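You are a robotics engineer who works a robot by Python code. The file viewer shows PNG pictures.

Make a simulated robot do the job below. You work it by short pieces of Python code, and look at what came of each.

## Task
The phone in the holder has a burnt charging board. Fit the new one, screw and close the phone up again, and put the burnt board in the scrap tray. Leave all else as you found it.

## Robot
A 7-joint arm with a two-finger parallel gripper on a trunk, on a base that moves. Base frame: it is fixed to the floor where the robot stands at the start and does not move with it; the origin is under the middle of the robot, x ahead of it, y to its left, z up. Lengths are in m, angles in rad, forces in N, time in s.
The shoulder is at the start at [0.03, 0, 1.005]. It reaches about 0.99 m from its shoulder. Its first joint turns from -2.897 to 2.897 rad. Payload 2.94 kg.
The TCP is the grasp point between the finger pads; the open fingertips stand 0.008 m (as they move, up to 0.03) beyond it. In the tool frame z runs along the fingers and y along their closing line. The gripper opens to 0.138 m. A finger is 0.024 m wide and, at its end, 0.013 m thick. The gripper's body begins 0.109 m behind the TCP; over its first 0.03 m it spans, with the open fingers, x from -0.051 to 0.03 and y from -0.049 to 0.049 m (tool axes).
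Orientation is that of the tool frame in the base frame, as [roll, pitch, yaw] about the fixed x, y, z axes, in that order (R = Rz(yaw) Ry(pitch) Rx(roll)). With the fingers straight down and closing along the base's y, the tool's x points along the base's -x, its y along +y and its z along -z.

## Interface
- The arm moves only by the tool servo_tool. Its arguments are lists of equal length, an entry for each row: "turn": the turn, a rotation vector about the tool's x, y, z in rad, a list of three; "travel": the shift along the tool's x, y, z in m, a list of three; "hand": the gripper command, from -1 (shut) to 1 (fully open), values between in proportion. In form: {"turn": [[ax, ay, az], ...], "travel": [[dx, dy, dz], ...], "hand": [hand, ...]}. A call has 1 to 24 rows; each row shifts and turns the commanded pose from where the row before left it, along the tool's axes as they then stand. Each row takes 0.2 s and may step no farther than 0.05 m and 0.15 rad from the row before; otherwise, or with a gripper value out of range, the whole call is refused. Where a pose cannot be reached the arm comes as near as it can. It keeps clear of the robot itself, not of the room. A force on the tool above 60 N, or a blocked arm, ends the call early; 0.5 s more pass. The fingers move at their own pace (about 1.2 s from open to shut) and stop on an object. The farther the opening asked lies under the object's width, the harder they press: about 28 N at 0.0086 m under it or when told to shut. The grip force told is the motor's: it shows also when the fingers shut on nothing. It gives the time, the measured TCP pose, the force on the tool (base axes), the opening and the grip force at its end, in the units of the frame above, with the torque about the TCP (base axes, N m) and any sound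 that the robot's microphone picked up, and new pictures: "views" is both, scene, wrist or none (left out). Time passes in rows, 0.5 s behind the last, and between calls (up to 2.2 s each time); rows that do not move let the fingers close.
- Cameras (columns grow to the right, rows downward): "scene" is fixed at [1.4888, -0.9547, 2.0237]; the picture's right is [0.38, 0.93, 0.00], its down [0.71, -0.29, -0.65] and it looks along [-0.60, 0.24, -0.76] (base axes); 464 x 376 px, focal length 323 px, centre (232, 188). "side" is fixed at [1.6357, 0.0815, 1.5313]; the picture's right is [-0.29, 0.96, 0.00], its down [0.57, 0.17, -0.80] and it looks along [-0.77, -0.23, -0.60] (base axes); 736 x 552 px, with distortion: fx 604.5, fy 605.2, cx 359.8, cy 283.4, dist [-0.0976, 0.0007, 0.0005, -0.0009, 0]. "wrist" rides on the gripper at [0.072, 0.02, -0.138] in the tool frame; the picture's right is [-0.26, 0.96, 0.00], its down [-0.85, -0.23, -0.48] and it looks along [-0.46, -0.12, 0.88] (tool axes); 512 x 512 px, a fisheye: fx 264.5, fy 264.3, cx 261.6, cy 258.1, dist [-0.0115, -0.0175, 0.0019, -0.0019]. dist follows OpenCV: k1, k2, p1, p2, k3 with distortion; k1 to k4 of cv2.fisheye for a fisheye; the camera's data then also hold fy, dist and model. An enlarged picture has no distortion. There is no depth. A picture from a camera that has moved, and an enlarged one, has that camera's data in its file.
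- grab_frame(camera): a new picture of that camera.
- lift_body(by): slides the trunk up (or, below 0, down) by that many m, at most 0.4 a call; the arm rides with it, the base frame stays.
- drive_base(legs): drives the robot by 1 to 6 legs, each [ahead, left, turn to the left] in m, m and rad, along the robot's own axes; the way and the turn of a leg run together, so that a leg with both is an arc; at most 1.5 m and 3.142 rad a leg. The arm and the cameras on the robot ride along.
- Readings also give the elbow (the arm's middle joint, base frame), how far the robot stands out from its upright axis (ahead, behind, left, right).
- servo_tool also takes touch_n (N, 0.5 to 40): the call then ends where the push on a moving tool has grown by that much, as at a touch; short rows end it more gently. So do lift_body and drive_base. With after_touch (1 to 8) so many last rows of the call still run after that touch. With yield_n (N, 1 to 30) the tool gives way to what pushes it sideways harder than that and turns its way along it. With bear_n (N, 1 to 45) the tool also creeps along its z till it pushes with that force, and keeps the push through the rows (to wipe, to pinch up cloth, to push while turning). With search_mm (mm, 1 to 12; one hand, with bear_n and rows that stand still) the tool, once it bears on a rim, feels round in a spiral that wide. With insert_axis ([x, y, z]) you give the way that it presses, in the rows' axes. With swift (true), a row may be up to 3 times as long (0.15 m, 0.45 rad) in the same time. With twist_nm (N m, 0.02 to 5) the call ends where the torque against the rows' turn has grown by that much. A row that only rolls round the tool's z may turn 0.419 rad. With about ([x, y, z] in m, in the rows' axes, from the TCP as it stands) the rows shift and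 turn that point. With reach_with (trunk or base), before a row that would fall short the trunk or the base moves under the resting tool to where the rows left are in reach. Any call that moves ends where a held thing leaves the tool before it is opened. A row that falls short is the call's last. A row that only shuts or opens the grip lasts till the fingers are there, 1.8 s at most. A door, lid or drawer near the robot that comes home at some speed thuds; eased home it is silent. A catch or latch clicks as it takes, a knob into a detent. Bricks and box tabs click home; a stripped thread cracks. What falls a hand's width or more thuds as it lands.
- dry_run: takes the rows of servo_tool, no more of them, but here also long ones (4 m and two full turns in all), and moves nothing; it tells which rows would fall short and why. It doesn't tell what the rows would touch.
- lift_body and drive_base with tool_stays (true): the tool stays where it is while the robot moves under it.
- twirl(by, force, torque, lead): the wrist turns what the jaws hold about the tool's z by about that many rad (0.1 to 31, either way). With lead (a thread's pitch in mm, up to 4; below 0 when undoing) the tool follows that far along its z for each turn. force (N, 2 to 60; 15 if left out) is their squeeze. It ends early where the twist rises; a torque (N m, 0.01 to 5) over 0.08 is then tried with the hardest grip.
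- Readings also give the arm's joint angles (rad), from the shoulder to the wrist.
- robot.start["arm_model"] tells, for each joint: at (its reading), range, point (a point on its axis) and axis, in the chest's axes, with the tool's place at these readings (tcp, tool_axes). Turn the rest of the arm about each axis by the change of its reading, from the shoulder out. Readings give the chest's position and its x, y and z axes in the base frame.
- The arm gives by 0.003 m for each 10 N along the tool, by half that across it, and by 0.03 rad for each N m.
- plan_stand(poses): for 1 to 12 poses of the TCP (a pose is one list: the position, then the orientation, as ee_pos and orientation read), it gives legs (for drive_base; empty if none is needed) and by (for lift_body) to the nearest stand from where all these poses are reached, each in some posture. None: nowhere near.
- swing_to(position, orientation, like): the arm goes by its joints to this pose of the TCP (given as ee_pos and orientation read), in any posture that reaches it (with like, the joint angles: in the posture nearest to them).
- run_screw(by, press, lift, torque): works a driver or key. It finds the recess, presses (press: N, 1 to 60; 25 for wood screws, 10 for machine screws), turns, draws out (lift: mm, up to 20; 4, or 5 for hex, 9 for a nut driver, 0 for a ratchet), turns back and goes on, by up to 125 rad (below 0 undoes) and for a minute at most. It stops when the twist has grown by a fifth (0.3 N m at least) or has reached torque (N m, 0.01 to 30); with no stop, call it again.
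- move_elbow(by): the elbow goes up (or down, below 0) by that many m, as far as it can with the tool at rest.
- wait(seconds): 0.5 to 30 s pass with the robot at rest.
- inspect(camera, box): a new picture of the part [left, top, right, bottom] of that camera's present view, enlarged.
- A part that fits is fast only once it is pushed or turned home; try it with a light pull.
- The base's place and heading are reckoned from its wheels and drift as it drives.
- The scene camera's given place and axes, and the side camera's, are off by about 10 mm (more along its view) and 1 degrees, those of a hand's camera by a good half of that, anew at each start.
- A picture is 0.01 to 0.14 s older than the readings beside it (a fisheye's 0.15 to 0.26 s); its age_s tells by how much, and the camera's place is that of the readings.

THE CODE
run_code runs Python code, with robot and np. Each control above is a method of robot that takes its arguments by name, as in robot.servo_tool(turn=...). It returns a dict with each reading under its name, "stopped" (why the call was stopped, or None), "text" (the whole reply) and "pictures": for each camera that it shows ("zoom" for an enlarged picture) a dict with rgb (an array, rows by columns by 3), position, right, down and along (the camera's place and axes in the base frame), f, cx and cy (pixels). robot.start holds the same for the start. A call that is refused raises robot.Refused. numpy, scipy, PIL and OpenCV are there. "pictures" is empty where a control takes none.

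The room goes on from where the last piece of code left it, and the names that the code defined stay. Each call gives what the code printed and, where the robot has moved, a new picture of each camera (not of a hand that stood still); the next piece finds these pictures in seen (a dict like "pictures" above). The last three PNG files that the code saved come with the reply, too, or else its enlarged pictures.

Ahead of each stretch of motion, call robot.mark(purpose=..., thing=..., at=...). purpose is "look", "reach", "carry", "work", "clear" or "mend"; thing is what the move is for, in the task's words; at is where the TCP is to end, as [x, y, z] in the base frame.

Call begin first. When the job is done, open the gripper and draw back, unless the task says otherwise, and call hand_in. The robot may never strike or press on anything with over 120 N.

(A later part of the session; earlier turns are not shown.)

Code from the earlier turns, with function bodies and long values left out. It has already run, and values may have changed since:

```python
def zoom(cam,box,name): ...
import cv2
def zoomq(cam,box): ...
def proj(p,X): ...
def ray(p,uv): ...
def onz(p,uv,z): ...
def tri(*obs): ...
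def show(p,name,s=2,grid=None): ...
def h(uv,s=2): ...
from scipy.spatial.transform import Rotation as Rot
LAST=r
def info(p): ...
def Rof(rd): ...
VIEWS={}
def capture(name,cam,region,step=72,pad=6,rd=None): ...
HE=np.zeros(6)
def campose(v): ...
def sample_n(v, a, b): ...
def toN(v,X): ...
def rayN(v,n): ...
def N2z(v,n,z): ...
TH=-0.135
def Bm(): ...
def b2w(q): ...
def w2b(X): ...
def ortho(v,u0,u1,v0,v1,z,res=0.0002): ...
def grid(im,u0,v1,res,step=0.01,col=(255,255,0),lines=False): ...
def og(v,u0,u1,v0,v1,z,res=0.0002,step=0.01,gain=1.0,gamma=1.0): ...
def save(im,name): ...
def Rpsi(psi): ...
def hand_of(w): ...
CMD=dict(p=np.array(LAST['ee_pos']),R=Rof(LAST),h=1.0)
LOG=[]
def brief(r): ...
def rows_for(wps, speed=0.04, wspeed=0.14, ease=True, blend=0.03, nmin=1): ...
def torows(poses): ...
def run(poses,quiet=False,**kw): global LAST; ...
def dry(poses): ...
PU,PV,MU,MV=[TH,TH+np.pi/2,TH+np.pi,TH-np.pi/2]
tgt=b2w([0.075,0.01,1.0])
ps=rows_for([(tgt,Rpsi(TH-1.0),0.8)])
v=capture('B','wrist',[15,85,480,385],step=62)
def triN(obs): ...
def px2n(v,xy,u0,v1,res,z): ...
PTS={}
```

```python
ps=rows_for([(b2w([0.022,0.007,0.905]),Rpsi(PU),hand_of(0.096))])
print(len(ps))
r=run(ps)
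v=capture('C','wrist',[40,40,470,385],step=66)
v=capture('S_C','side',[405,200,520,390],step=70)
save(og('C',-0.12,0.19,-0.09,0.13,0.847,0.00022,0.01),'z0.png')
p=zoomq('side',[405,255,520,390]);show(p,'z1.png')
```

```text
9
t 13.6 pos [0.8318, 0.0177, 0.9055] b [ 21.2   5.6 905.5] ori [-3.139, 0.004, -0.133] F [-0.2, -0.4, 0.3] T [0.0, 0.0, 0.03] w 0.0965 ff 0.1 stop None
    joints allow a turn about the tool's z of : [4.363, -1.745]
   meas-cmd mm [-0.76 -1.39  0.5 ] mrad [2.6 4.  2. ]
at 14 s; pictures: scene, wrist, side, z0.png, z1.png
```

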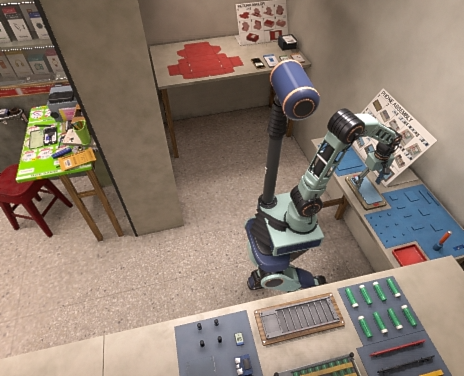

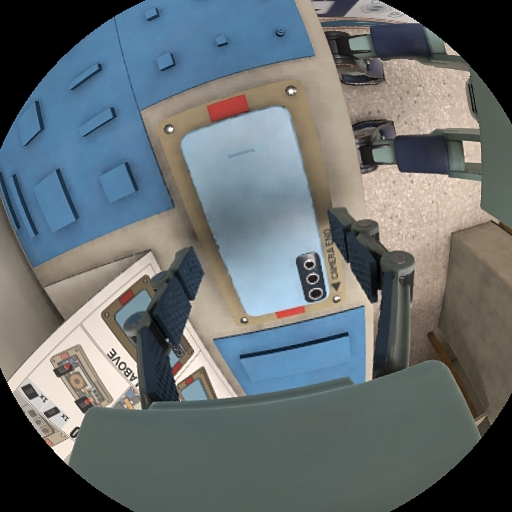

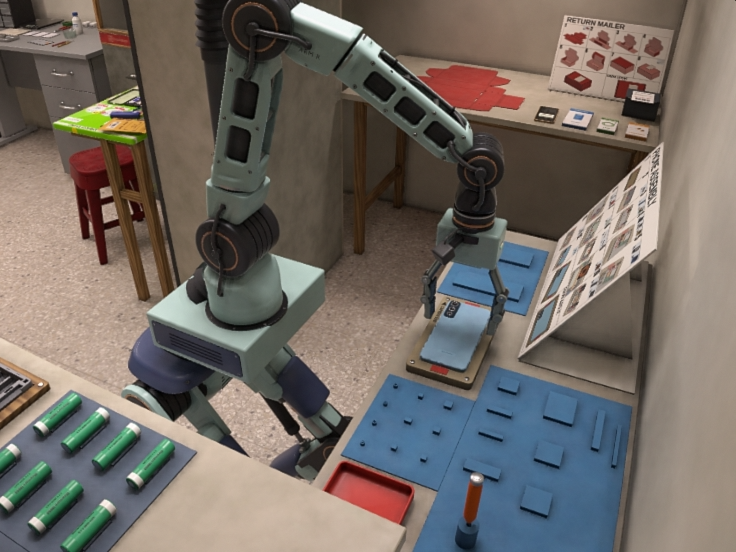

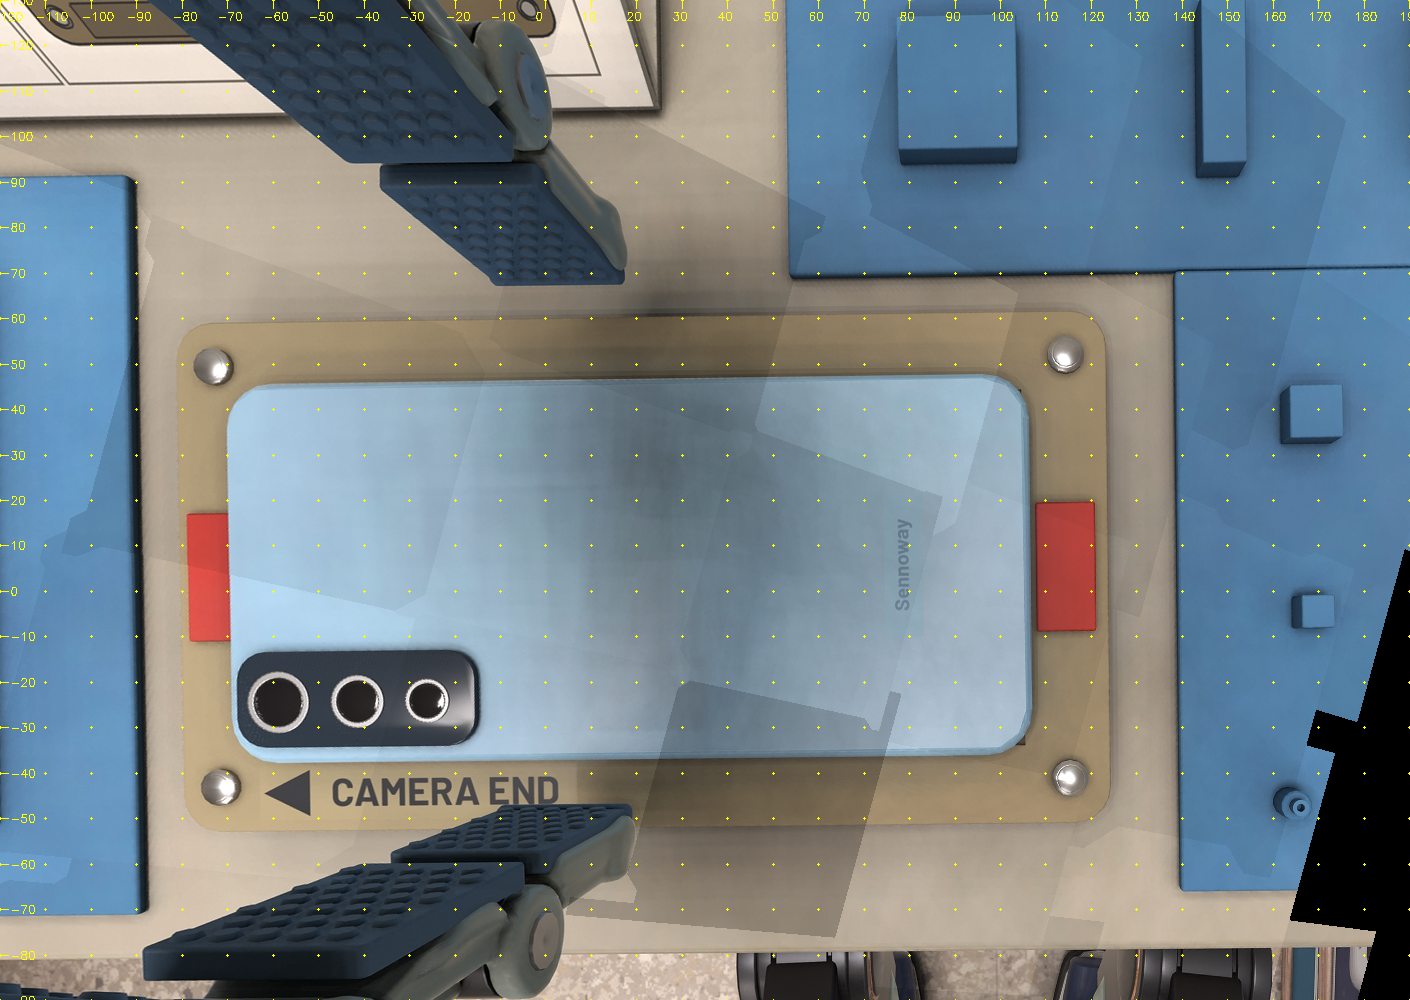

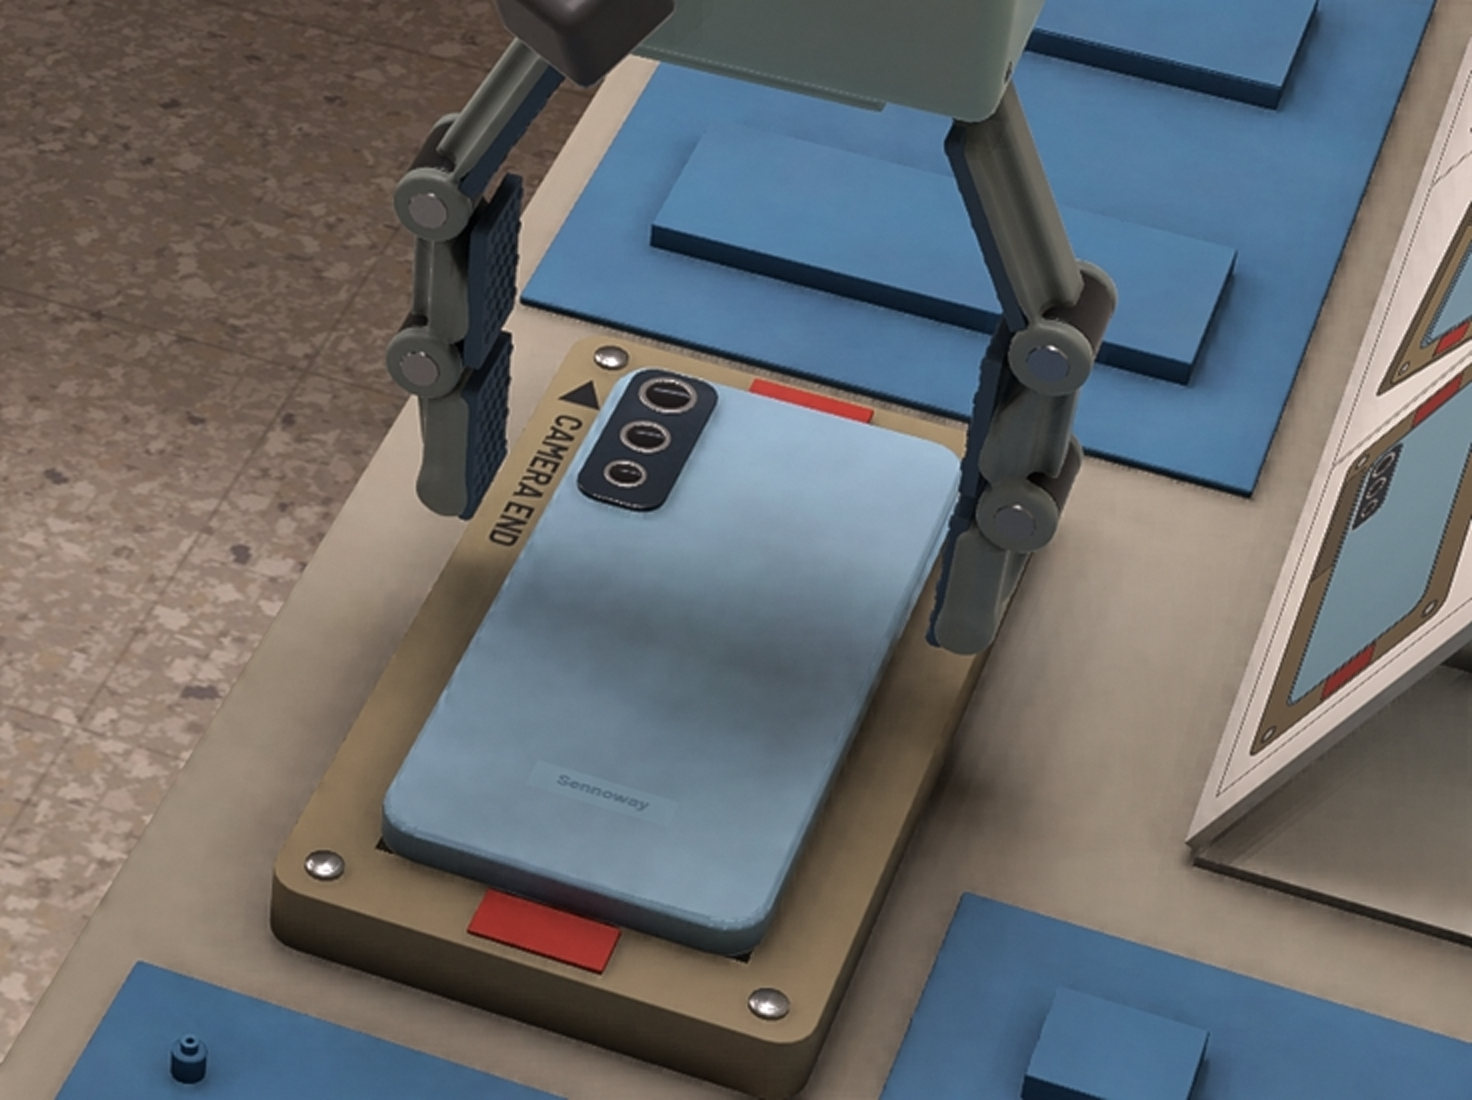

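```python
from scipy.optimize import least_squares
OBS={}   # (view,name)->(n,sigma)
LM={}    # name->dict(X, e1,e2, half, ref)
man={'B':((-0.33,0.33,0.0005,0.835),dict(p1=(623,250),p2=(659,384),p3=(447,384),tri=(529,740),tab=(911,612),senno=(824,636),lens3=(609,693),post1=(1003,756),post4=(1265,756),matc=(951,798),matc2=(1312,798),ped=(1229,358),pedL=(386,493),hole=(1500,345))),
'A':((-0.33,0.33,0.0005,0.835),dict(p1=(529,225),p2=(633,380),p3=(421,381),tri=(514,738),tab=(893,607),senno=(795,629),lens3=(579,686),post1=(996,753),post4=(1254,753),matc=(953,800),matc2=(1312,799),ped=(1219,357),pedL=(381,496),hole=(1442,330))),
'C':((-0.12,0.13,0.00022,0.847),dict(tri=(264,793),tab=(1095,502),senno=(904,565),lens3=(427,700),post1=(1301,807),matc=(1181,891))),
'S0':((-0.37,0.32,0.0006,0.805),dict(tri=(472,621),tab=(783,515),senno=(697,543),lens3=(522,591),post1=(872,632),post4=(1089,633),matc=(844,662),matc2=(1149,664),pedL=(362,407),hole=(1203,325)))}
for vn,(g,d) in man.items():
    for n,xy in d.items():
        OBS[(vn,'m_'+n)]=(px2n(vn,xy,*g),0.002 if vn!='S0' else 0.0008); LM['m_'+n]=dict(X=PTS[n].copy())
# nominal mount: from the reported camera and TCP pose
def nominal(v):
    v=VIEWS[v];R=Rof(v['rd']);return R.T@v['Rc'],R.T@(v['pc']-np.array(v['rd']['ee_pos']))
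for k in 'ABC': print(nominal(k)[1],Rot.from_matrix(nominal(k)[0]).as_rotvec())
RM=Rot.from_matrix([nominal(k)[0] for k in 'ABC']).mean().as_matrix();TM=np.mean([nominal(k)[1] for k in 'ABC'],0)
def mount(he=None):
    he=HE if he is None else he
    return RM@Rot.from_rotvec(he[:3]).as_matrix(),TM+RM@he[3:]
def tcp_rep(v): # tcp pose implied by the reported camera pose
    R=v['Rc']@RM.T;return R,v['pc']-R@TM
SIDE=np.zeros(6)
SIG_P,SIG_R=0.0006,0.002
def ba(views,verbose=True,extra=None):
    global HE,SIDE
    wv=[k for k in views if VIEWS[k]['cam']=='wrist']
    cnt={}
    for (k,n) in OBS:
        if k in views: cnt[n]=cnt.get(n,0)+1
    names=[n for n in LM if cnt.get(n,0)>=2];ix={n:i for i,n in enumerate(names)}
    per={k:[(ix[n],o) for (kk,n),o in OBS.items() if kk==k and n in ix] for k in views}
    per={k:(np.array([i for i,o in l],int),np.array([o[0] for i,o in l]),np.array([o[1] for i,o in l])) for k,l in per.items() if l}
    x0=np.r_[HE,SIDE,np.concatenate([VIEWS[k].get('d',np.zeros(6)) for k in wv]),np.concatenate([LM[n]['X'] for n in names])]
    o=12+6*len(wv)
    def cams(x):
        Rm,tm=mount(x[:6]);out={}
        for i,k in enumerate(wv):
            R,p=tcp_rep(VIEWS[k]);d=x[12+6*i:18+6*i];R=Rot.from_rotvec(d[:3]).as_matrix()@R;p=p+d[3:]
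            out[k]=(R@Rm,p+R@tm)
        for k in views:
            if VIEWS[k]['cam']=='side': out[k]=(VIEWS[k]['Rc']@Rot.from_rotvec(x[6:9]).as_matrix(),VIEWS[k]['pc']+x[9:12])
        return out
    def f(x,split=False):
        c=cams(x);X=x[o:].reshape(-1,3);rs={}
        for k,(i,n,s) in per.items():
            Y=(X[i]-c[k][1])@c[k][0];e=(Y[:,:2]/Y[:,2:]-n)/s[:,None]
            if not split: e=e/np.sqrt(np.sqrt(1+(e**2).sum(1,keepdims=True)/4))
            rs[k]=e
        if split: return rs
        pri=[x[:3]/0.01,x[3:6]/0.006,x[6:9]/0.03,x[9:12]/0.03,(x[12:o].reshape(-1,6)/np.r_[[SIG_R]*3,[SIG_P]*3]).ravel()]
        if extra: pri.append(extra(x))
        return np.concatenate([e.ravel() for e in rs.values()]+pri)
    sol=least_squares(f,x0,x_scale=1e-3,method='lm' if len(x0)<400 else 'trf')
    x=sol.x;HE=x[:6].copy();SIDE=x[6:12].copy();c=cams(x)
    for i,k in enumerate(wv): VIEWS[k]['d']=x[12+6*i:18+6*i].copy()
    for k in c: VIEWS[k]['Rt'],VIEWS[k]['pt']=c[k]
    for k,v in VIEWS.items():
        if v['cam']=='side': v['Rt'],v['pt']=v['Rc']@Rot.from_rotvec(SIDE[:3]).as_matrix(),v['pc']+SIDE[3:]
    for n in names: LM[n]['X']=x[o+3*ix[n]:o+3*ix[n]+3].copy()
    rs=f(x,True)
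    if verbose:
        cov=np.linalg.pinv(sol.jac.T@sol.jac)
        print('HE',HE*1000,'sd',np.sqrt(np.diag(cov))[:6]*1000,'\nmount t',mount()[1]*1000,'SIDE',SIDE*1000)
        for k in rs: print(k,len(rs[k]),'rms/sig %.2f'%np.sqrt((rs[k]**2).mean()),'max %.1f'%np.abs(rs[k]).max(),np.round(VIEWS[k].get('d',np.zeros(1))*1000,2))
    return {(k,names[i]):np.linalg.norm(e) for k in rs for i,e in zip(per[k][0],rs[k])}
res=ba(['A','B','C','S0'])
for n in LM: print(n,np.round(w2b(LM[n]['X'])*1000,1))
```

```text
[ 0.0721  0.0191 -0.1374] [-0.3519 -0.4538  1.7933]
[ 0.0736  0.0203 -0.1374] [-0.3471 -0.4545  1.7921]
[ 0.0721  0.0196 -0.1372] [-0.346  -0.4553  1.7966]
HE [-0.1889  1.1879  2.9743  0.7529 -2.4619 -1.3043] sd [4.457  3.9476 4.6203 1.3354 3.0914 5.2284] 
mount t [  75.1186   21.1304 -137.2905] SIDE [13.6015  3.6368 -7.7412 -2.6505 -2.5006 -2.0768]
A 14 rms/sig 0.18 max 0.6 [ 0.01 -0.16 -0.49  0.14 -0.01 -0.05]
B 14 rms/sig 0.56 max 2.0 [ 0.23 -0.09  3.42 -0.23 -0.06 -0.24]
C 6 rms/sig 0.49 max 0.9 [-0.42 -0.06 -3.03  0.1   0.07  0.3 ]
S0 10 rms/sig 0.30 max 0.7 [0.]
m_p1 [  5.5 144.8 899.5]
m_p2 [  6.  119.8 857.4]
m_p3 [-91.4 118.8 858.7]
m_tri [-57.2 -44.9 851. ]
m_tab [123.1  16.8 850.3]
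m_senno [ 82.3   2.7 858.8]
m_lens3 [-15.1 -24.4 861.5]
m_post1 [169.5 -50.7 844.2]
m_post4 [295.1 -51.2 844.4]
m_matc [144.7 -71.7 835.5]
m_matc2 [324.  -71.7 836. ]
m_ped [278.4 142.3 842.9]
m_pedL [-131.7   76.3  843. ]
m_hole [378.5 127.2 872.2]
at 14 s; pictures: none, as the robot has not moved
```

```python
def tcp_rep(v):
    R1=v['Rc']@RM.T;p1=v['pc']-R1@TM
    R2=Rof(v['rd']);p2=np.array(v['rd']['ee_pos'])
    R=Rot.from_matrix([R1,R2]).mean().as_matrix()
    return R,0.4*p1+0.6*p2
def sample_one(v,a,b):
    if isinstance(v,str): v=VIEWS[v]
    best=None
    for t in v['tiles']:
        H,Wd=t['rgb'].shape[:2]
        m=min(t['cx']+t['f']*a.min(),Wd-1-t['cx']-t['f']*a.max(),t['cy']+t['f']*b.min(),H-1-t['cy']-t['f']*b.max())
        if m>1 and (best is None or t['f']>best['f']): best=t
    if best is None: return sample_n(v,a,b)
    t=best
    return cv2.remap(t['rgb'],(t['cx']+t['f']*a).astype(np.float32),(t['cy']+t['f']*b).astype(np.float32),cv2.INTER_CUBIC)
def patch(v,X,e1,e2,half,res):
    k=int(round(half/res));g=np.arange(-k,k+1)*res
    U,V=np.meshgrid(g,-g)
    n=toN(v,X+U[...,None]*e1+V[...,None]*e2)
    return sample_one(v,n[...,0],n[...,1])
def feat(im,s=1.0):
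    g=np.log(im.astype(np.float32)+12).mean(2)
    return cv2.GaussianBlur(g,(0,0),s)
def peak(m):
    _,mx,_,(x,y)=cv2.minMaxLoc(m)
    if x in(0,m.shape[1]-1) or y in(0,m.shape[0]-1): return None,0
    dx=(m[y,x-1]-m[y,x+1])/(2*(m[y,x-1]-2*m[y,x]+m[y,x+1]));dy=(m[y-1,x]-m[y+1,x])/(2*(m[y-1,x]-2*m[y,x]+m[y+1,x]))
    return np.array([x+dx-(m.shape[1]-1)/2,y+dy-(m.shape[0]-1)/2]),mx
def refX(name):
    l=LM[name];p,d=rayN(l['ref'],OBS[(l['ref'],name)][0]);nn=np.cross(l['e1'],l['e2'])
    return p+d*((l['X']-p)@nn)/(d@nn)
def match(v,name,search=0.002,thr=0.85):
    l=LM[name];res=l.get('res',0.00012)
    R,p=campose(v);Y=(l['X']-p)@R
    if Y[2]<0.02 or np.hypot(Y[0],Y[1])/Y[2]>1.7: return None,0
    if 'tmpl' not in l or l.get('live',True): l['tmpl']=feat(patch(l['ref'],refX(name),l['e1'],l['e2'],l['half'],res))
    im=patch(v,l['X'],l['e1'],l['e2'],l['half']+search,res)
    if (im.sum(2)==0).mean()>0.02: return None,0
    d,sc=peak(cv2.matchTemplate(feat(im),l['tmpl'],cv2.TM_CCOEFF_NORMED))
    if d is None or sc<thr: return None,sc
    return toN(v,l['X']+l['e1']*d[0]*res-l['e2']*d[1]*res),sc
def sig_of(v,n):
    return 0.00012 if VIEWS[v]['cam']=='side' else 0.0003*(1+n@n)
def addlm(name,X,ref,half,e1=None,e2=None,res=0.00012):
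    B_=Bm();n=toN(ref,X)
    LM[name]=dict(X=np.array(X),e1=B_[:,0] if e1 is None else e1,e2=B_[:,1] if e2 is None else e2,half=half,ref=ref,res=res)
    OBS[(ref,name)]=(n,sig_of(ref,n))
def matchall(v,search=0.002,thr=0.85,only=None):
    c=0
    for n,l in LM.items():
        if 'ref' not in l or l['ref']==v or l.get('off') or (only and not only(n)): continue
        o,sc=match(v,n,search,thr)
        if o is not None: OBS[(v,n)]=(o,sig_of(v,o)*l.get('k',1));c+=1
        else: OBS.pop((v,n),None)
    return c
save(og('B',-0.085,0.135,-0.06,0.065,0.8505,0.00015,0.01),'z0.png')
save(og('B',0.15,0.32,-0.07,0.06,0.8443,0.00015,0.01),'z1.png')
```

```text
at 14 s; pictures: z0.png, z1.png
```

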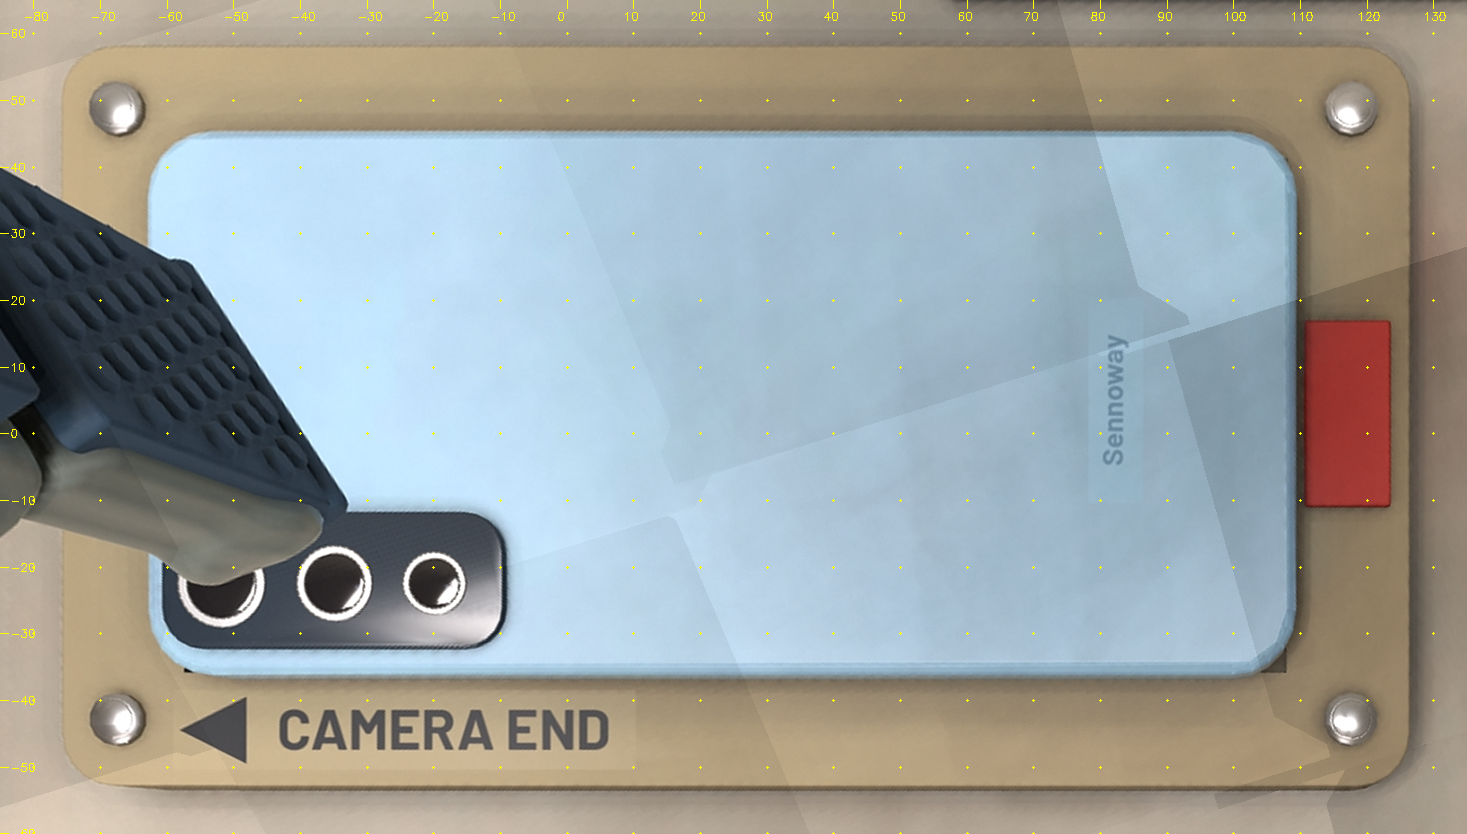

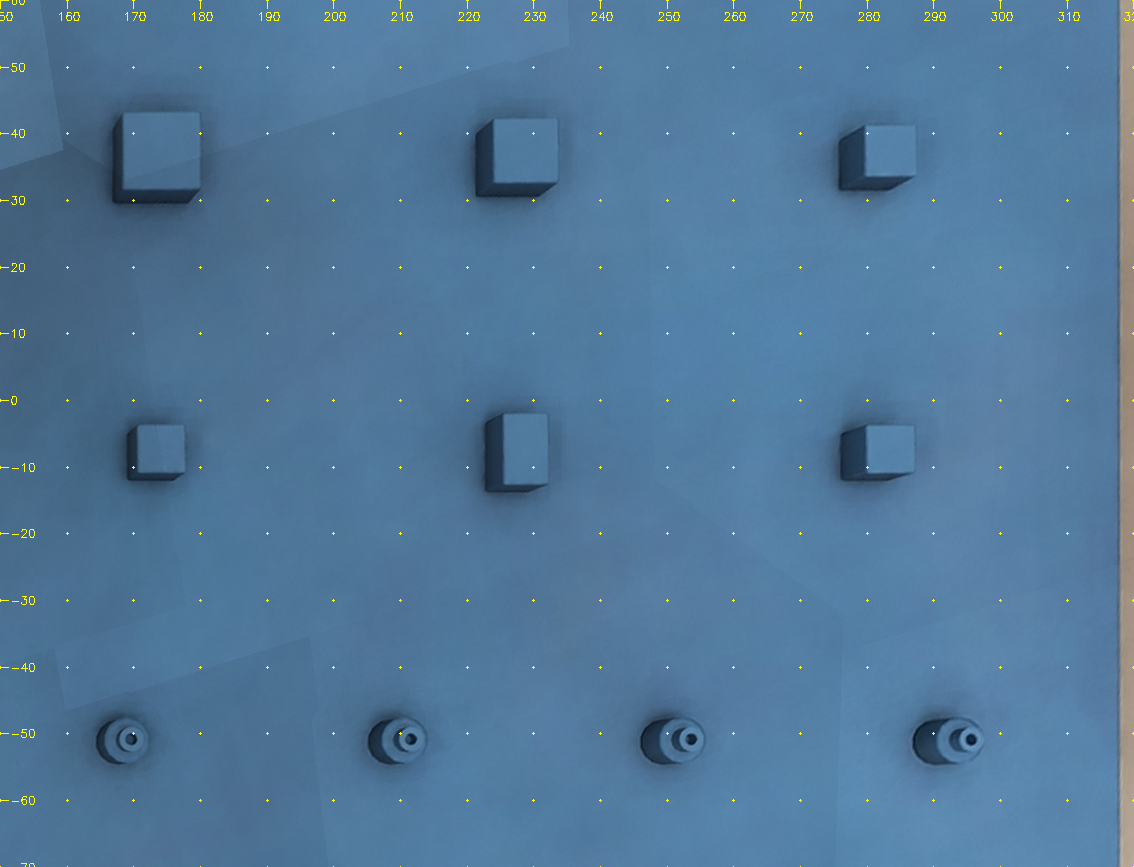

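```python
zh=0.8505
for n,(u,v_),hf in [('tri',(-53,-44.5),0.006),('CA',(-38,-44.5),0.005),('ME',(-26,-44.5),0.005),('RA',(-16,-44.5),0.005),('ND',(1,-44.5),0.005),('tabR1',(122.5,16),0.0025),('tabR2',(122.5,-10),0.0025)]:
    addlm(n,b2w([u/1000,v_/1000,zh]),'B',hf)
addlm('senno',b2w([0.0823,0.005,0.8588]),'B',0.009)
for i,u in enumerate([169.5,211.5,253.6,295.5]): addlm('post%d'%(i+1),b2w([u/1000,-0.0509,0.8443]),'B',0.0014,res=0.00008);LM['post%d'%(i+1)]['k']=2
# poster plane
P1,P2,P3=[LM[k]['X'] for k in('m_p1','m_p2','m_p3')]
pe1=Bm()[:,0];pe2=(P1-P2)-((P1-P2)@pe1)*pe1;pe2/=np.linalg.norm(pe2);print(pe2@Bm())
def posterimg(v,a0,a1,b0,b1,res):
    U,V=np.meshgrid(np.arange(a0,a1,res),np.arange(b1,b0,-res));n=toN(v,P2+U[...,None]*pe1+V[...,None]*pe2)
    return sample_n(v,n[...,0],n[...,1])
ims=[posterimg(k,-0.42,0.03,-0.025,0.30,0.0005) for k in ['B','C','S0']]
for i,im in enumerate(ims): save(im,f'z{i}.png')
```

```text
[0.     0.5094 0.8605]
at 14 s; pictures: z0.png, z1.png, z2.png
```

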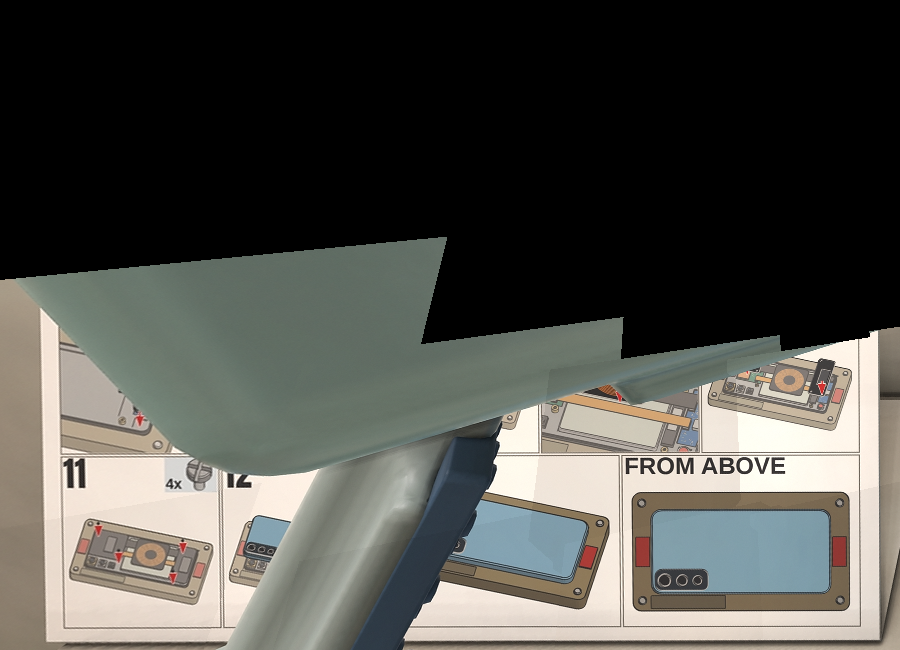

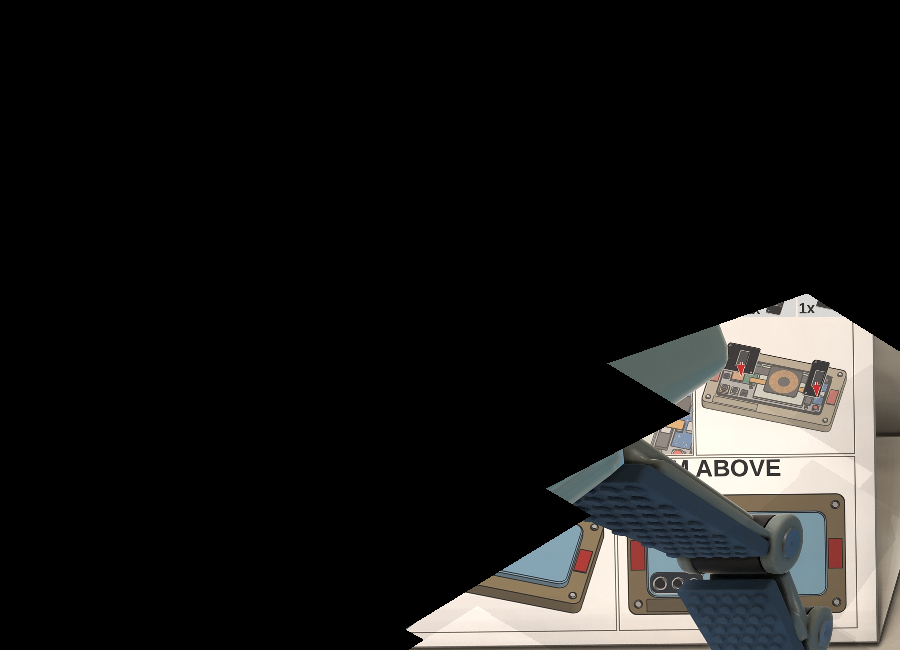

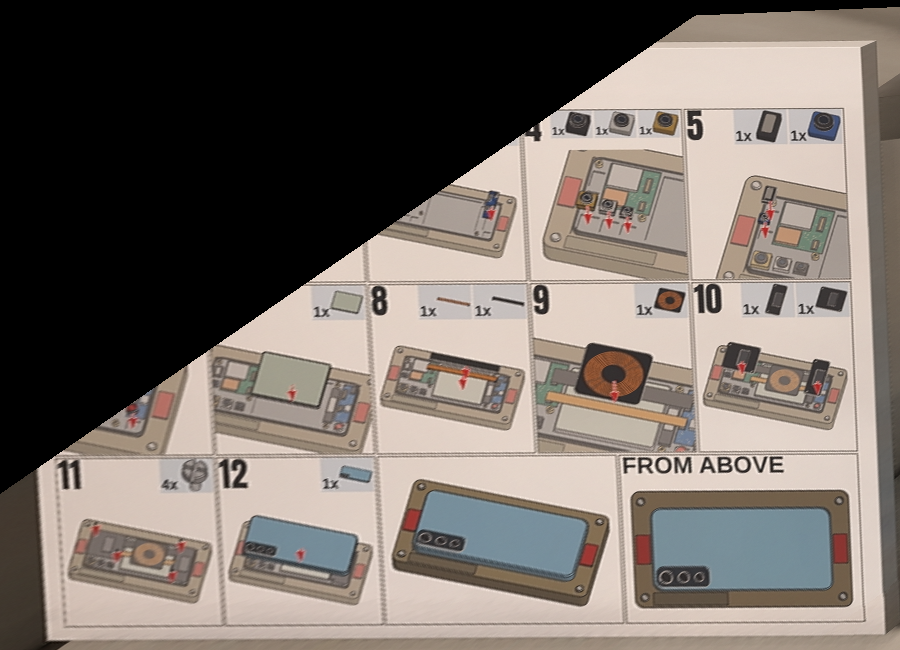

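```python
pp=[(642,502),(840,502),(642,600),(840,600),(665,579),(695,579),(640,466),(680,466),(730,466),(770,466),(838,540),(838,563),(600,523),(578,594),(590,556),(840,374),(830,421),(733,389),(790,380),(75,474),(198,476),(150,553),(90,525),(196,596),(688,437),(480,600)]
for i,(x,y) in enumerate(pp):
    addlm('po%d'%i,P2+pe1*(-0.42+x*0.0005)+pe2*(0.30-y*0.0005),'B',0.006,pe1,pe2,res=0.0002)
for k in ['A','C','S0']: print(k,matchall(k,0.005,0.8))
for k in list(OBS):
    if k[1].startswith('m_'): OBS[k]=(OBS[k][0],OBS[k][1]*2)
res=ba(['A','B','C','S0'])
for k in ['A','C','S0']: print(k,matchall(k,0.002,0.85))
res=ba(['A','B','C','S0'])
print(sorted([(round(e,1),k) for k,e in res.items()])[::-1][:12])
for n in LM:
    if not n.startswith('po') or n.startswith('post'): print(n,np.round(w2b(LM[n]['X'])*1000,2),[k for k in VIEWS if (k,n) in OBS])
```

```text
A 20
C 20
S0 36
HE [-2.4094 -1.8393 10.2707  0.2241 -4.1063 -2.2735] sd [1.939  2.7614 4.1839 0.9132 2.9122 5.192 ] 
mount t [  77.0981   21.1211 -137.3584] SIDE [16.4353  8.7893 -2.4948 -1.1061 -7.502  -5.73  ]
A 34 rms/sig 0.25 max 0.6 [ 1.62 -0.12  2.3   0.37  0.05 -0.49]
B 52 rms/sig 0.59 max 4.7 [-1.06 -2.27  6.67 -0.56 -0.27 -0.23]
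C 26 rms/sig 0.21 max 0.5 [-1.43  0.75 -9.35  0.19  0.23  0.73]
S0 46 rms/sig 0.38 max 1.4 [0.]
A 20
C 22
S0 35
HE [-2.5759 -1.5589 10.1207  0.1387 -4.1284 -2.2829] sd [1.9361 2.7587 4.1814 0.9104 2.9116 5.1921] 
mount t [  77.1436   21.045  -137.356 ] SIDE [16.51    8.9072 -2.922  -1.0398 -7.6223 -5.9073]
A 34 rms/sig 0.25 max 0.8 [ 1.68 -0.18  2.18  0.38  0.04 -0.51]
B 52 rms/sig 0.77 max 6.5 [-1.13 -2.26  6.66 -0.58 -0.27 -0.24]
C 28 rms/sig 0.18 max 0.4 [-1.45  0.75 -9.2   0.2   0.23  0.75]
S0 45 rms/sig 0.37 max 1.4 [0.]
[(np.float64(7.3), ('B', 'po25')), (np.float64(1.6), ('S0', 'po25')), (np.float64(1.4), ('S0', 'po11')), (np.float64(1.3), ('S0', 'po3')), (np.float64(1.2), ('B', 'm_post1')), (np.float64(1.1), ('S0', 'po0')), (np.float64(1.0), ('B', 'po11')), (np.float64(1.0), ('B', 'po10')), (np.float64(0.9), ('B', 'po0')), (np.float64(0.8), ('B', 'tabR1')), (np.float64(0.8), ('B', 'po3')), (np.float64(0.8), ('A', 'post3'))]
m_p1 [  7.3  144.71 899.63] ['A', 'B']
m_p2 [  7.62 119.88 857.37] ['A', 'B']
m_p3 [-90.09 119.56 858.4 ] ['A', 'B']
m_tri [-57.5  -44.26 849.66] ['A', 'S0', 'B', 'C']
m_tab [124.87  15.88 850.91] ['A', 'S0', 'B', 'C']
m_senno [ 83.95   2.21 859.06] ['A', 'S0', 'B', 'C']
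m_lens3 [-14.71 -23.99 860.61] ['A', 'S0', 'B', 'C']
m_post1 [170.51 -52.05 844.67] ['A', 'S0', 'B', 'C']
m_post4 [295.9  -52.98 844.57] ['A', 'S0', 'B']
m_matc [145.56 -72.74 835.82] ['A', 'S0', 'B', 'C']
m_matc2 [324.66 -73.59 836.3 ] ['A', 'S0', 'B']
m_ped [280.23 140.62 843.3 ] ['A', 'B']
m_pedL [-130.46   77.1   842.67] ['A', 'S0', 'B']
m_hole [380.47 124.74 872.39] ['A', 'S0', 'B']
tri [-52.69 -44.39 849.54] ['A', 'S0', 'B', 'C']
CA [-37.66 -44.43 849.52] ['A', 'S0', 'B', 'C']
ME [-25.58 -44.5  849.6 ] ['A', 'S0', 'B', 'C']
RA [-15.54 -44.55 849.61] ['A', 'S0', 'B', 'C']
ND [  1.54 -44.65 849.72] ['A', 'S0', 'B']
tabR1 [123.76  15.16 850.86] ['B', 'C']
tabR2 [123.63 -10.78 850.49] ['B', 'C']
senno [ 83.45   4.37 859.  ] ['A', 'S0', 'B']
post1 [170.19 -52.02 845.15] ['B', 'C']
post2 [211.99 -52.25 845.43] ['S0', 'B']
post3 [253.86 -52.47 845.57] ['A', 'S0', 'B']
post4 [295.63 -52.67 845.58] ['A', 'S0', 'B']
at 14 s; pictures: none, as the robot has not moved
```

```python
LM['po25']['off']=True
for k in list(OBS):
    if k[1]=='po25': del OBS[k]
def tool_ortho(v,x0,x1,y0,y1,z,res,step=0.005,gamma=0.6):
    # picture right = tool y, picture down = -tool x ; returns image (grid: across = y, down = x)
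    Rm,tm=mount()
    Y,X=np.meshgrid(np.arange(y0,y1,res),np.arange(x1,x0,-res))
    Q=(np.dstack([X,Y,np.full(X.shape,z)])-tm)@Rm
    im=sample_n(v,Q[...,0]/Q[...,2],Q[...,1]/Q[...,2])
    im=(255*(im/255.)**gamma).astype(np.uint8)
    return grid(im,y0,x1,res,step)
a=tool_ortho('C',-0.025,0.025,-0.075,0.075,0.021,0.0001)
b=tool_ortho('B',-0.025,0.025,-0.075,0.075,0.013,0.0001)
c=tool_ortho('A',-0.025,0.025,-0.075,0.075,0.008,0.0001)
save(np.vstack([a,b,c]),'z0.png')
for k in 'ABC':
    v=VIEWS[k];R1=v['Rc']@RM.T;print(k,Rot.from_matrix(R1).as_euler('xyz'),v['rd']['orientation'],v['pc']-R1@TM,v['rd']['ee_pos'],v['rd']['joint angles'],v['rd']['robot x, y, heading'],v['rd']['chest position'],v['rd']['chest axes'])
```

```text
A [-3.1402 -0.0009 -1.7639] [-3.138, -0.003, -1.765] [ 1.1172 -0.0933  1.0151] [1.1169, -0.094, 1.015] [0.379, -0.019, -0.18, 1.911, -0.005, 1.248, -0.559] [0.8568, -0.3933, 1.374] [0.8572, -0.3921, 1.0046] [[0.1928, 0.9812, -0.0001], [-0.9812, 0.1928, -0.0001], [0.0, 0.0001, 1.0]]
B [ 3.1381  0.0012 -1.1353] [3.137, 0.002, -1.137] [0.8846 0.0135 1.0005] [0.8847, 0.0147, 1.0005] [0.03, 0.012, 0.166, 1.92, 0.002, 1.21, -0.496] [0.8568, -0.3934, 1.373] [0.8572, -0.3922, 1.0046] [[0.1934, 0.9811, -0.0001], [-0.9811, 0.1934, 0.0], [0.0, 0.0001, 1.0]]
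C [-3.1379  0.0028 -0.1359] [-3.139, 0.004, -0.133] [0.8316 0.0182 0.9054] [0.8318, 0.0177, 0.9055] [-0.023, 0.131, 0.264, 2.08, -0.038, 0.932, -1.323] [0.8568, -0.3934, 1.373] [0.8571, -0.3923, 1.0046] [[0.1934, 0.9811, 0.0001], [-0.9811, 0.1934, -0.0001], [-0.0001, -0.0001, 1.0]]
at 14 s; pictures: z0.png
```

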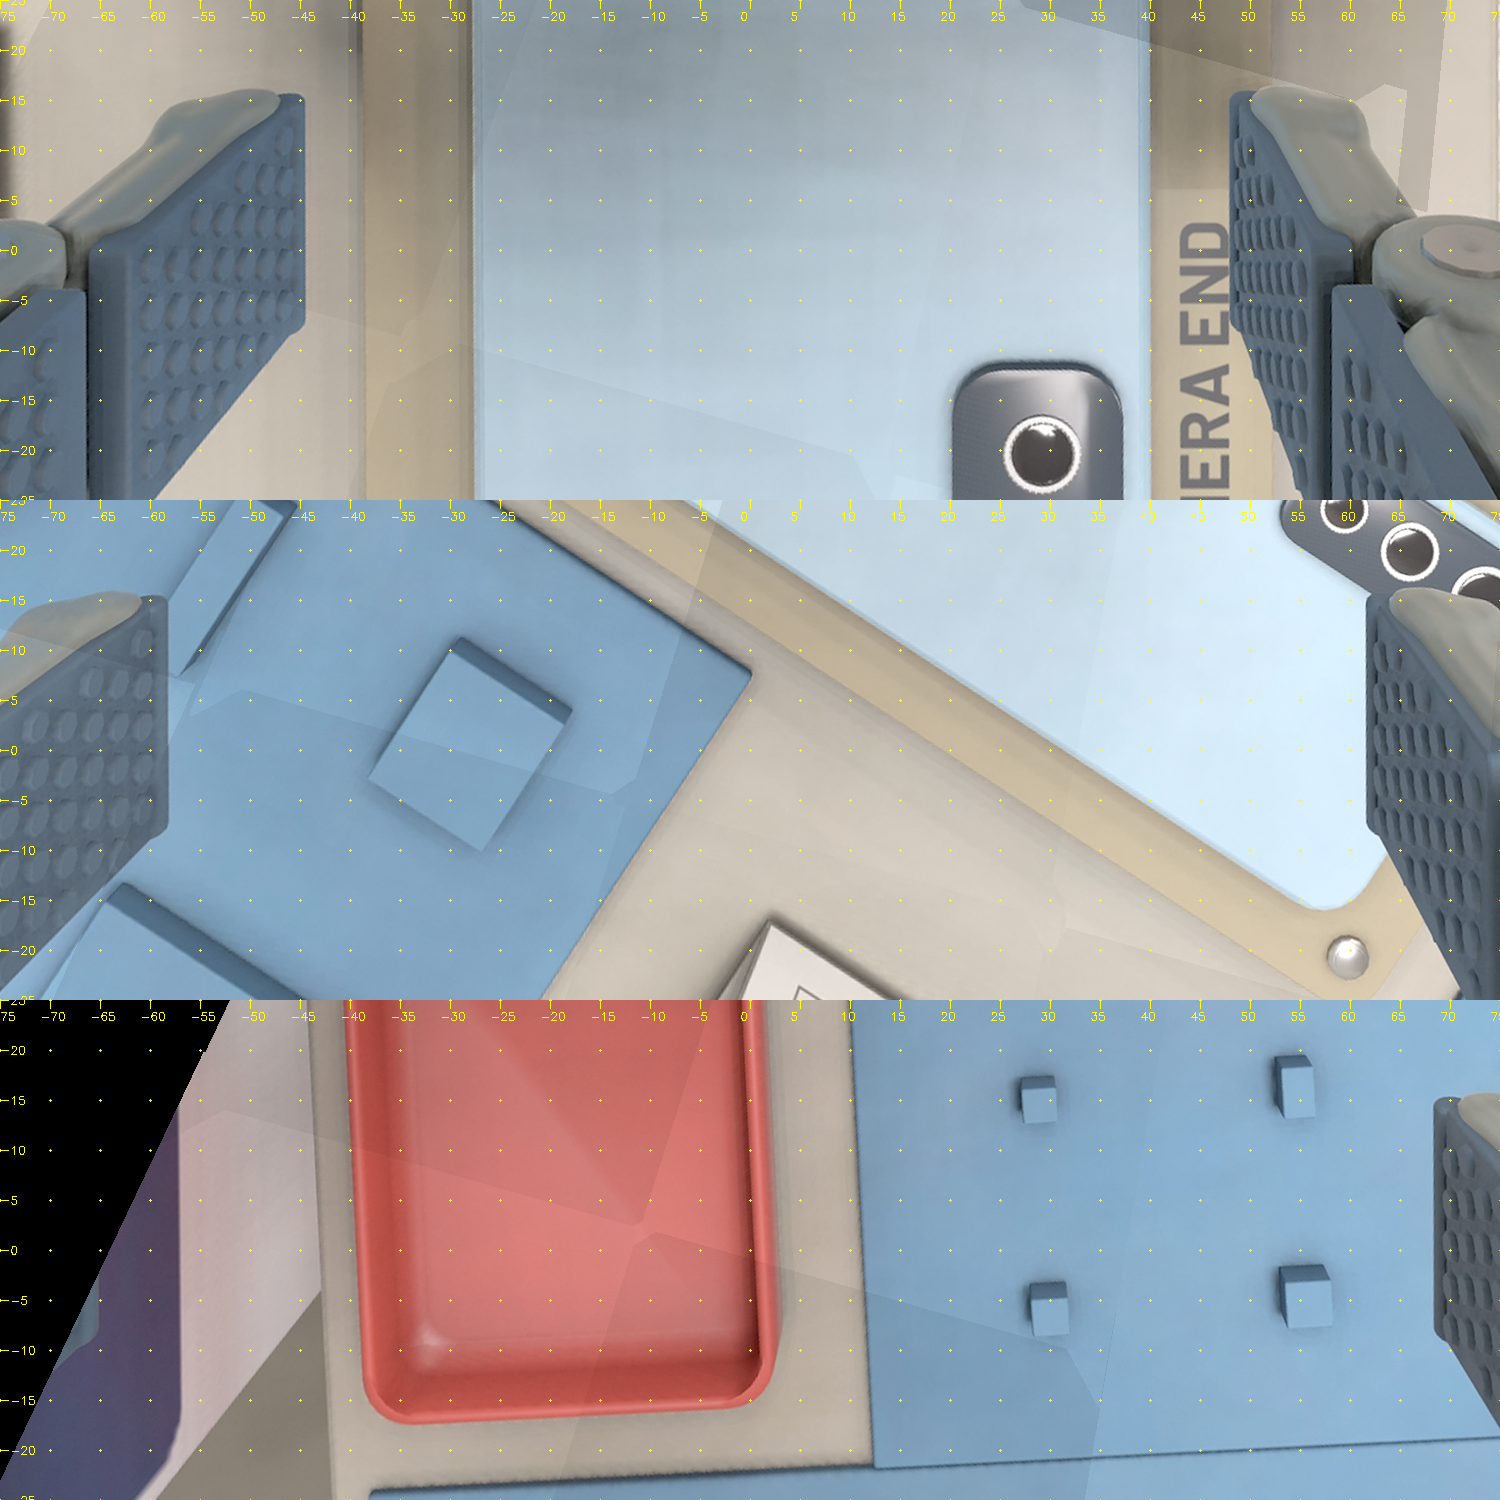

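```python
def tcp_vis(v):
    R,p=campose(v);Rm,tm=mount();Rt=R@Rm.T;return Rt,p-Rt@tm
def plane_img(v,O,e1,e2,a0,a1,b0,b1,res,step=0.005,gamma=0.6,dogrid=True):
    U,V=np.meshgrid(np.arange(a0,a1,res),np.arange(b1,b0,-res));n=toN(v,O+U[...,None]*e1+V[...,None]*e2)
    im=sample_n(v,n[...,0],n[...,1]);im=(255*(im/255.)**gamma).astype(np.uint8)
    return grid(im,a0,b1,res,step) if dogrid else im
Rt,pt=tcp_vis('C')
O=pt+Rt[:,0]*0.0125
a=plane_img('C',O,Rt[:,1],-Rt[:,2],-0.075,0.075,-0.04,0.02,0.0001)
b=plane_img('S_C',O,Rt[:,1],-Rt[:,2],-0.075,0.075,-0.04,0.02,0.0001)
save(np.vstack([a,b]),'z0.png')
```

```text
at 14 s; pictures: z0.png
```

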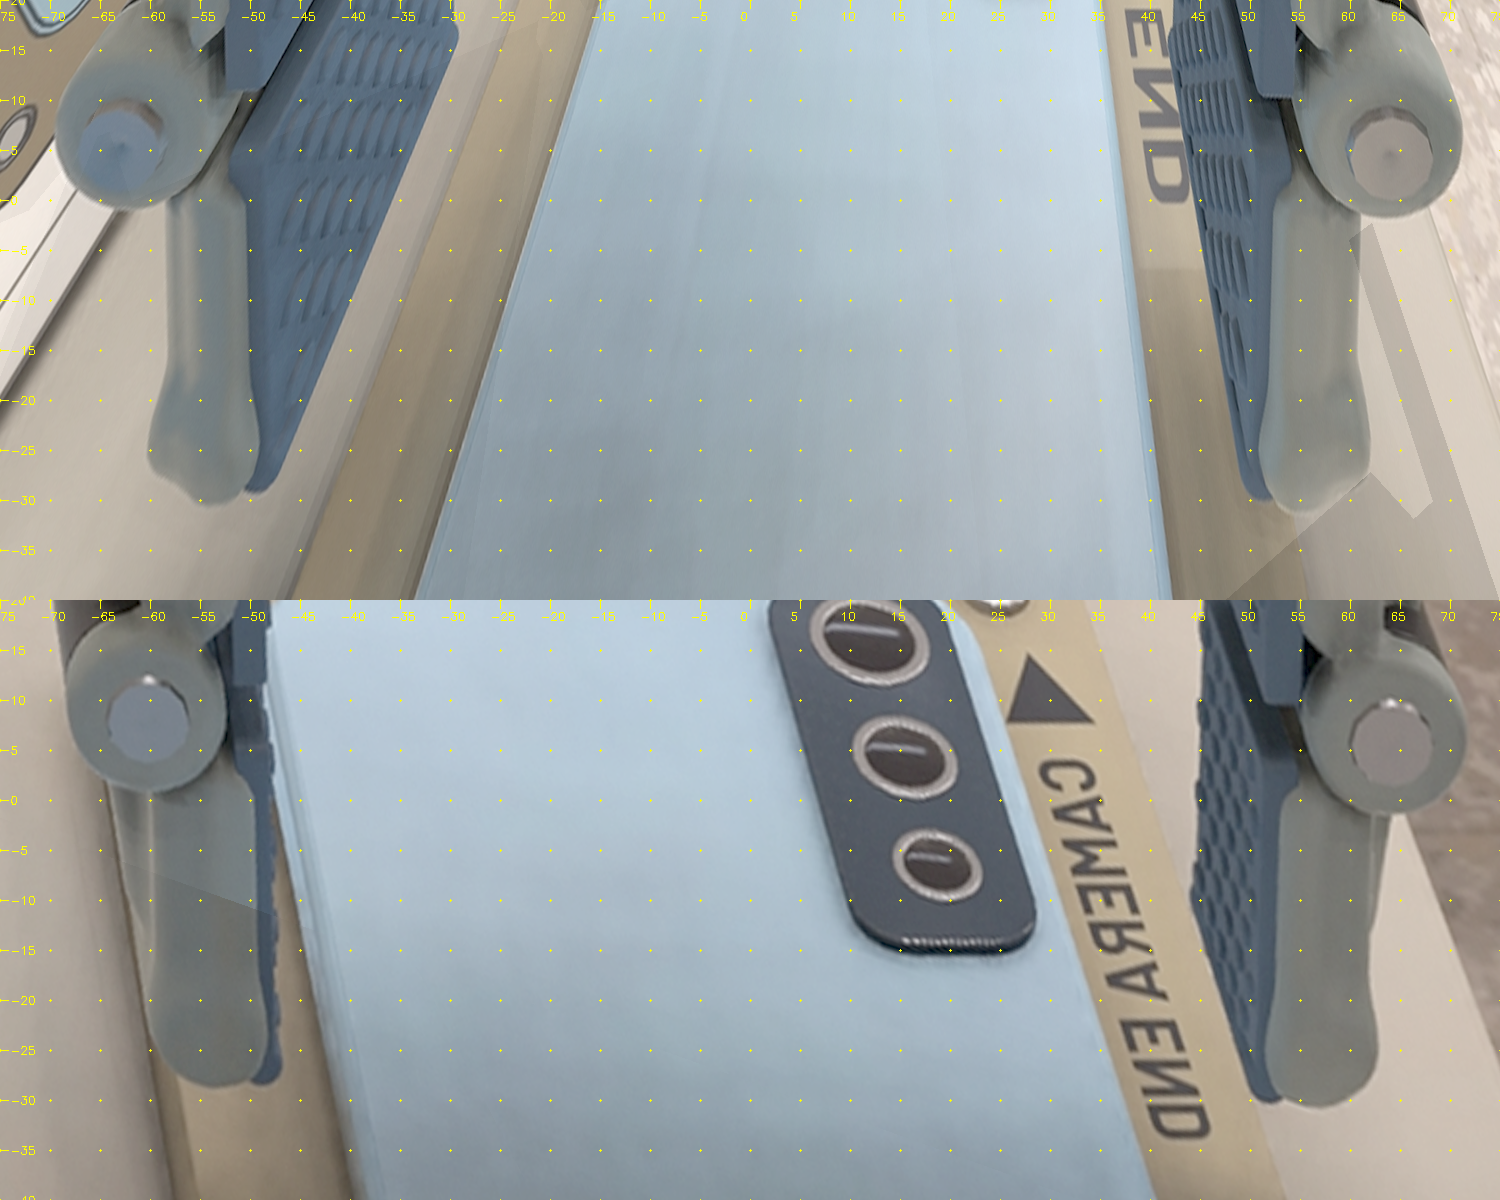

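```python
def corner(v,u,w,z,su,sv,L=0.012,res=0.0001,margin=0.004):
    # corner of a flat blue top; su,sv point into the top face
    B_=Bm();X=b2w([u,w,z]);R,p=campose(v);Y=(X-p)@R
    if Y[2]<0.02: return None
    k=np.arange(-margin,L,res);U,V=np.meshgrid(k,k)
    n=toN(v,X+U[...,None]*su*B_[:,0]+V[...,None]*sv*B_[:,1])
    im=sample_one(v,n[...,0],n[...,1]).astype(float)
    if (im.sum(2)==0).any(): return None
    i0=int((margin+0.004)/res)
    ref=np.median(im[i0:,i0:].reshape(-1,3),0)
    if not(ref[2]>ref[0]*1.3 and ref[2]>90): return None
    out=[]
    for prof in (im[i0:].mean(0),im[:,i0:].mean(1)):
        d=np.linalg.norm(prof-ref,axis=1)
        j=i0
        while j>3 and d[j]<30: j-=1
        if j<=6: return None
        g=np.linalg.norm(prof[j-5:j+6]-prof[j-6:j+5],axis=1)**2
        out.append(k[0]+res*((np.arange(j-5,j+6)-0.5)@g/g.sum()))
    return toN(v,X+out[0]*su*B_[:,0]+out[1]*sv*B_[:,1])
CORN={'c1':(145.5,-72.7,1,1),'c2':(324.7,-73.6,-1,1),'c3':(57,72,1,1),'c4':(58,303,1,-1),'c5':(436,70,-1,1),'c6':(437,300,-1,-1),'c7':(-96,-72,-1,1),'c8':(-95,98,-1,-1),'c9':(-327,-71,1,1),'c10':(-326,99,1,-1)}
for n,(u,w,su,sv) in CORN.items():
    ob=[(k,corner(k,u/1000,w/1000,0.836,su,sv)) for k in ['A','B','C','S0']];ob=[o for o in ob if o[1] is not None]
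    if len(ob)>=2:
        X,e=triN(ob);print(n,np.round(w2b(X)*1000,2),[o[0] for o in ob],e*1000)
    else: print(n,[(o[0],np.round(w2b(N2z(o[0],o[1],0.836))*1000,1)) for o in ob])
```

```text
c1 [145.4  -72.71 836.4 ] ['A', 'B', 'C', 'S0'] [0.1017 0.0179 0.1113 0.0124]
c2 [324.26 -73.69 836.89] ['A', 'B', 'S0'] [0.2275 0.1223 0.1543]
c3 [ 56.71  72.75 836.62] ['A', 'B', 'C', 'S0'] [0.3392 0.121  0.1624 0.1559]
c4 [ 57.91 300.91 836.67] ['B', 'S0'] [0.0123 0.0123]
c5 [434.84  70.36 837.22] ['A', 'B'] [0.268 0.268]
c6 [('B', array([437.3, 300.2, 836. ]))]
c7 [-98.95 -74.03 836.35] ['A', 'B', 'C', 'S0'] [0.2497 0.2343 0.0152 0.0709]
c8 [-98.43  98.67 836.13] ['A', 'B', 'C', 'S0'] [0.2418 0.0997 0.153  0.011 ]
c9 []
c10 []
at 14 s; pictures: none, as the robot has not moved
```

```python
O=pt+Rt[:,0]*0.014
a=plane_img('C',O,Rt[:,1],-Rt[:,2],-0.085,0.085,-0.04,0.075,0.0002)
b=plane_img('S_C',O,Rt[:,1],-Rt[:,2],-0.085,0.085,-0.04,0.075,0.0002)
save(np.hstack([a,b]),'z0.png')
O=pt+Rt[:,0]*0.03
save(plane_img('S_C',O,Rt[:,1],-Rt[:,2],-0.085,0.085,0.06,0.2,0.0002),'z1.png')
```

```text
at 14 s; pictures: z0.png, z1.png
```

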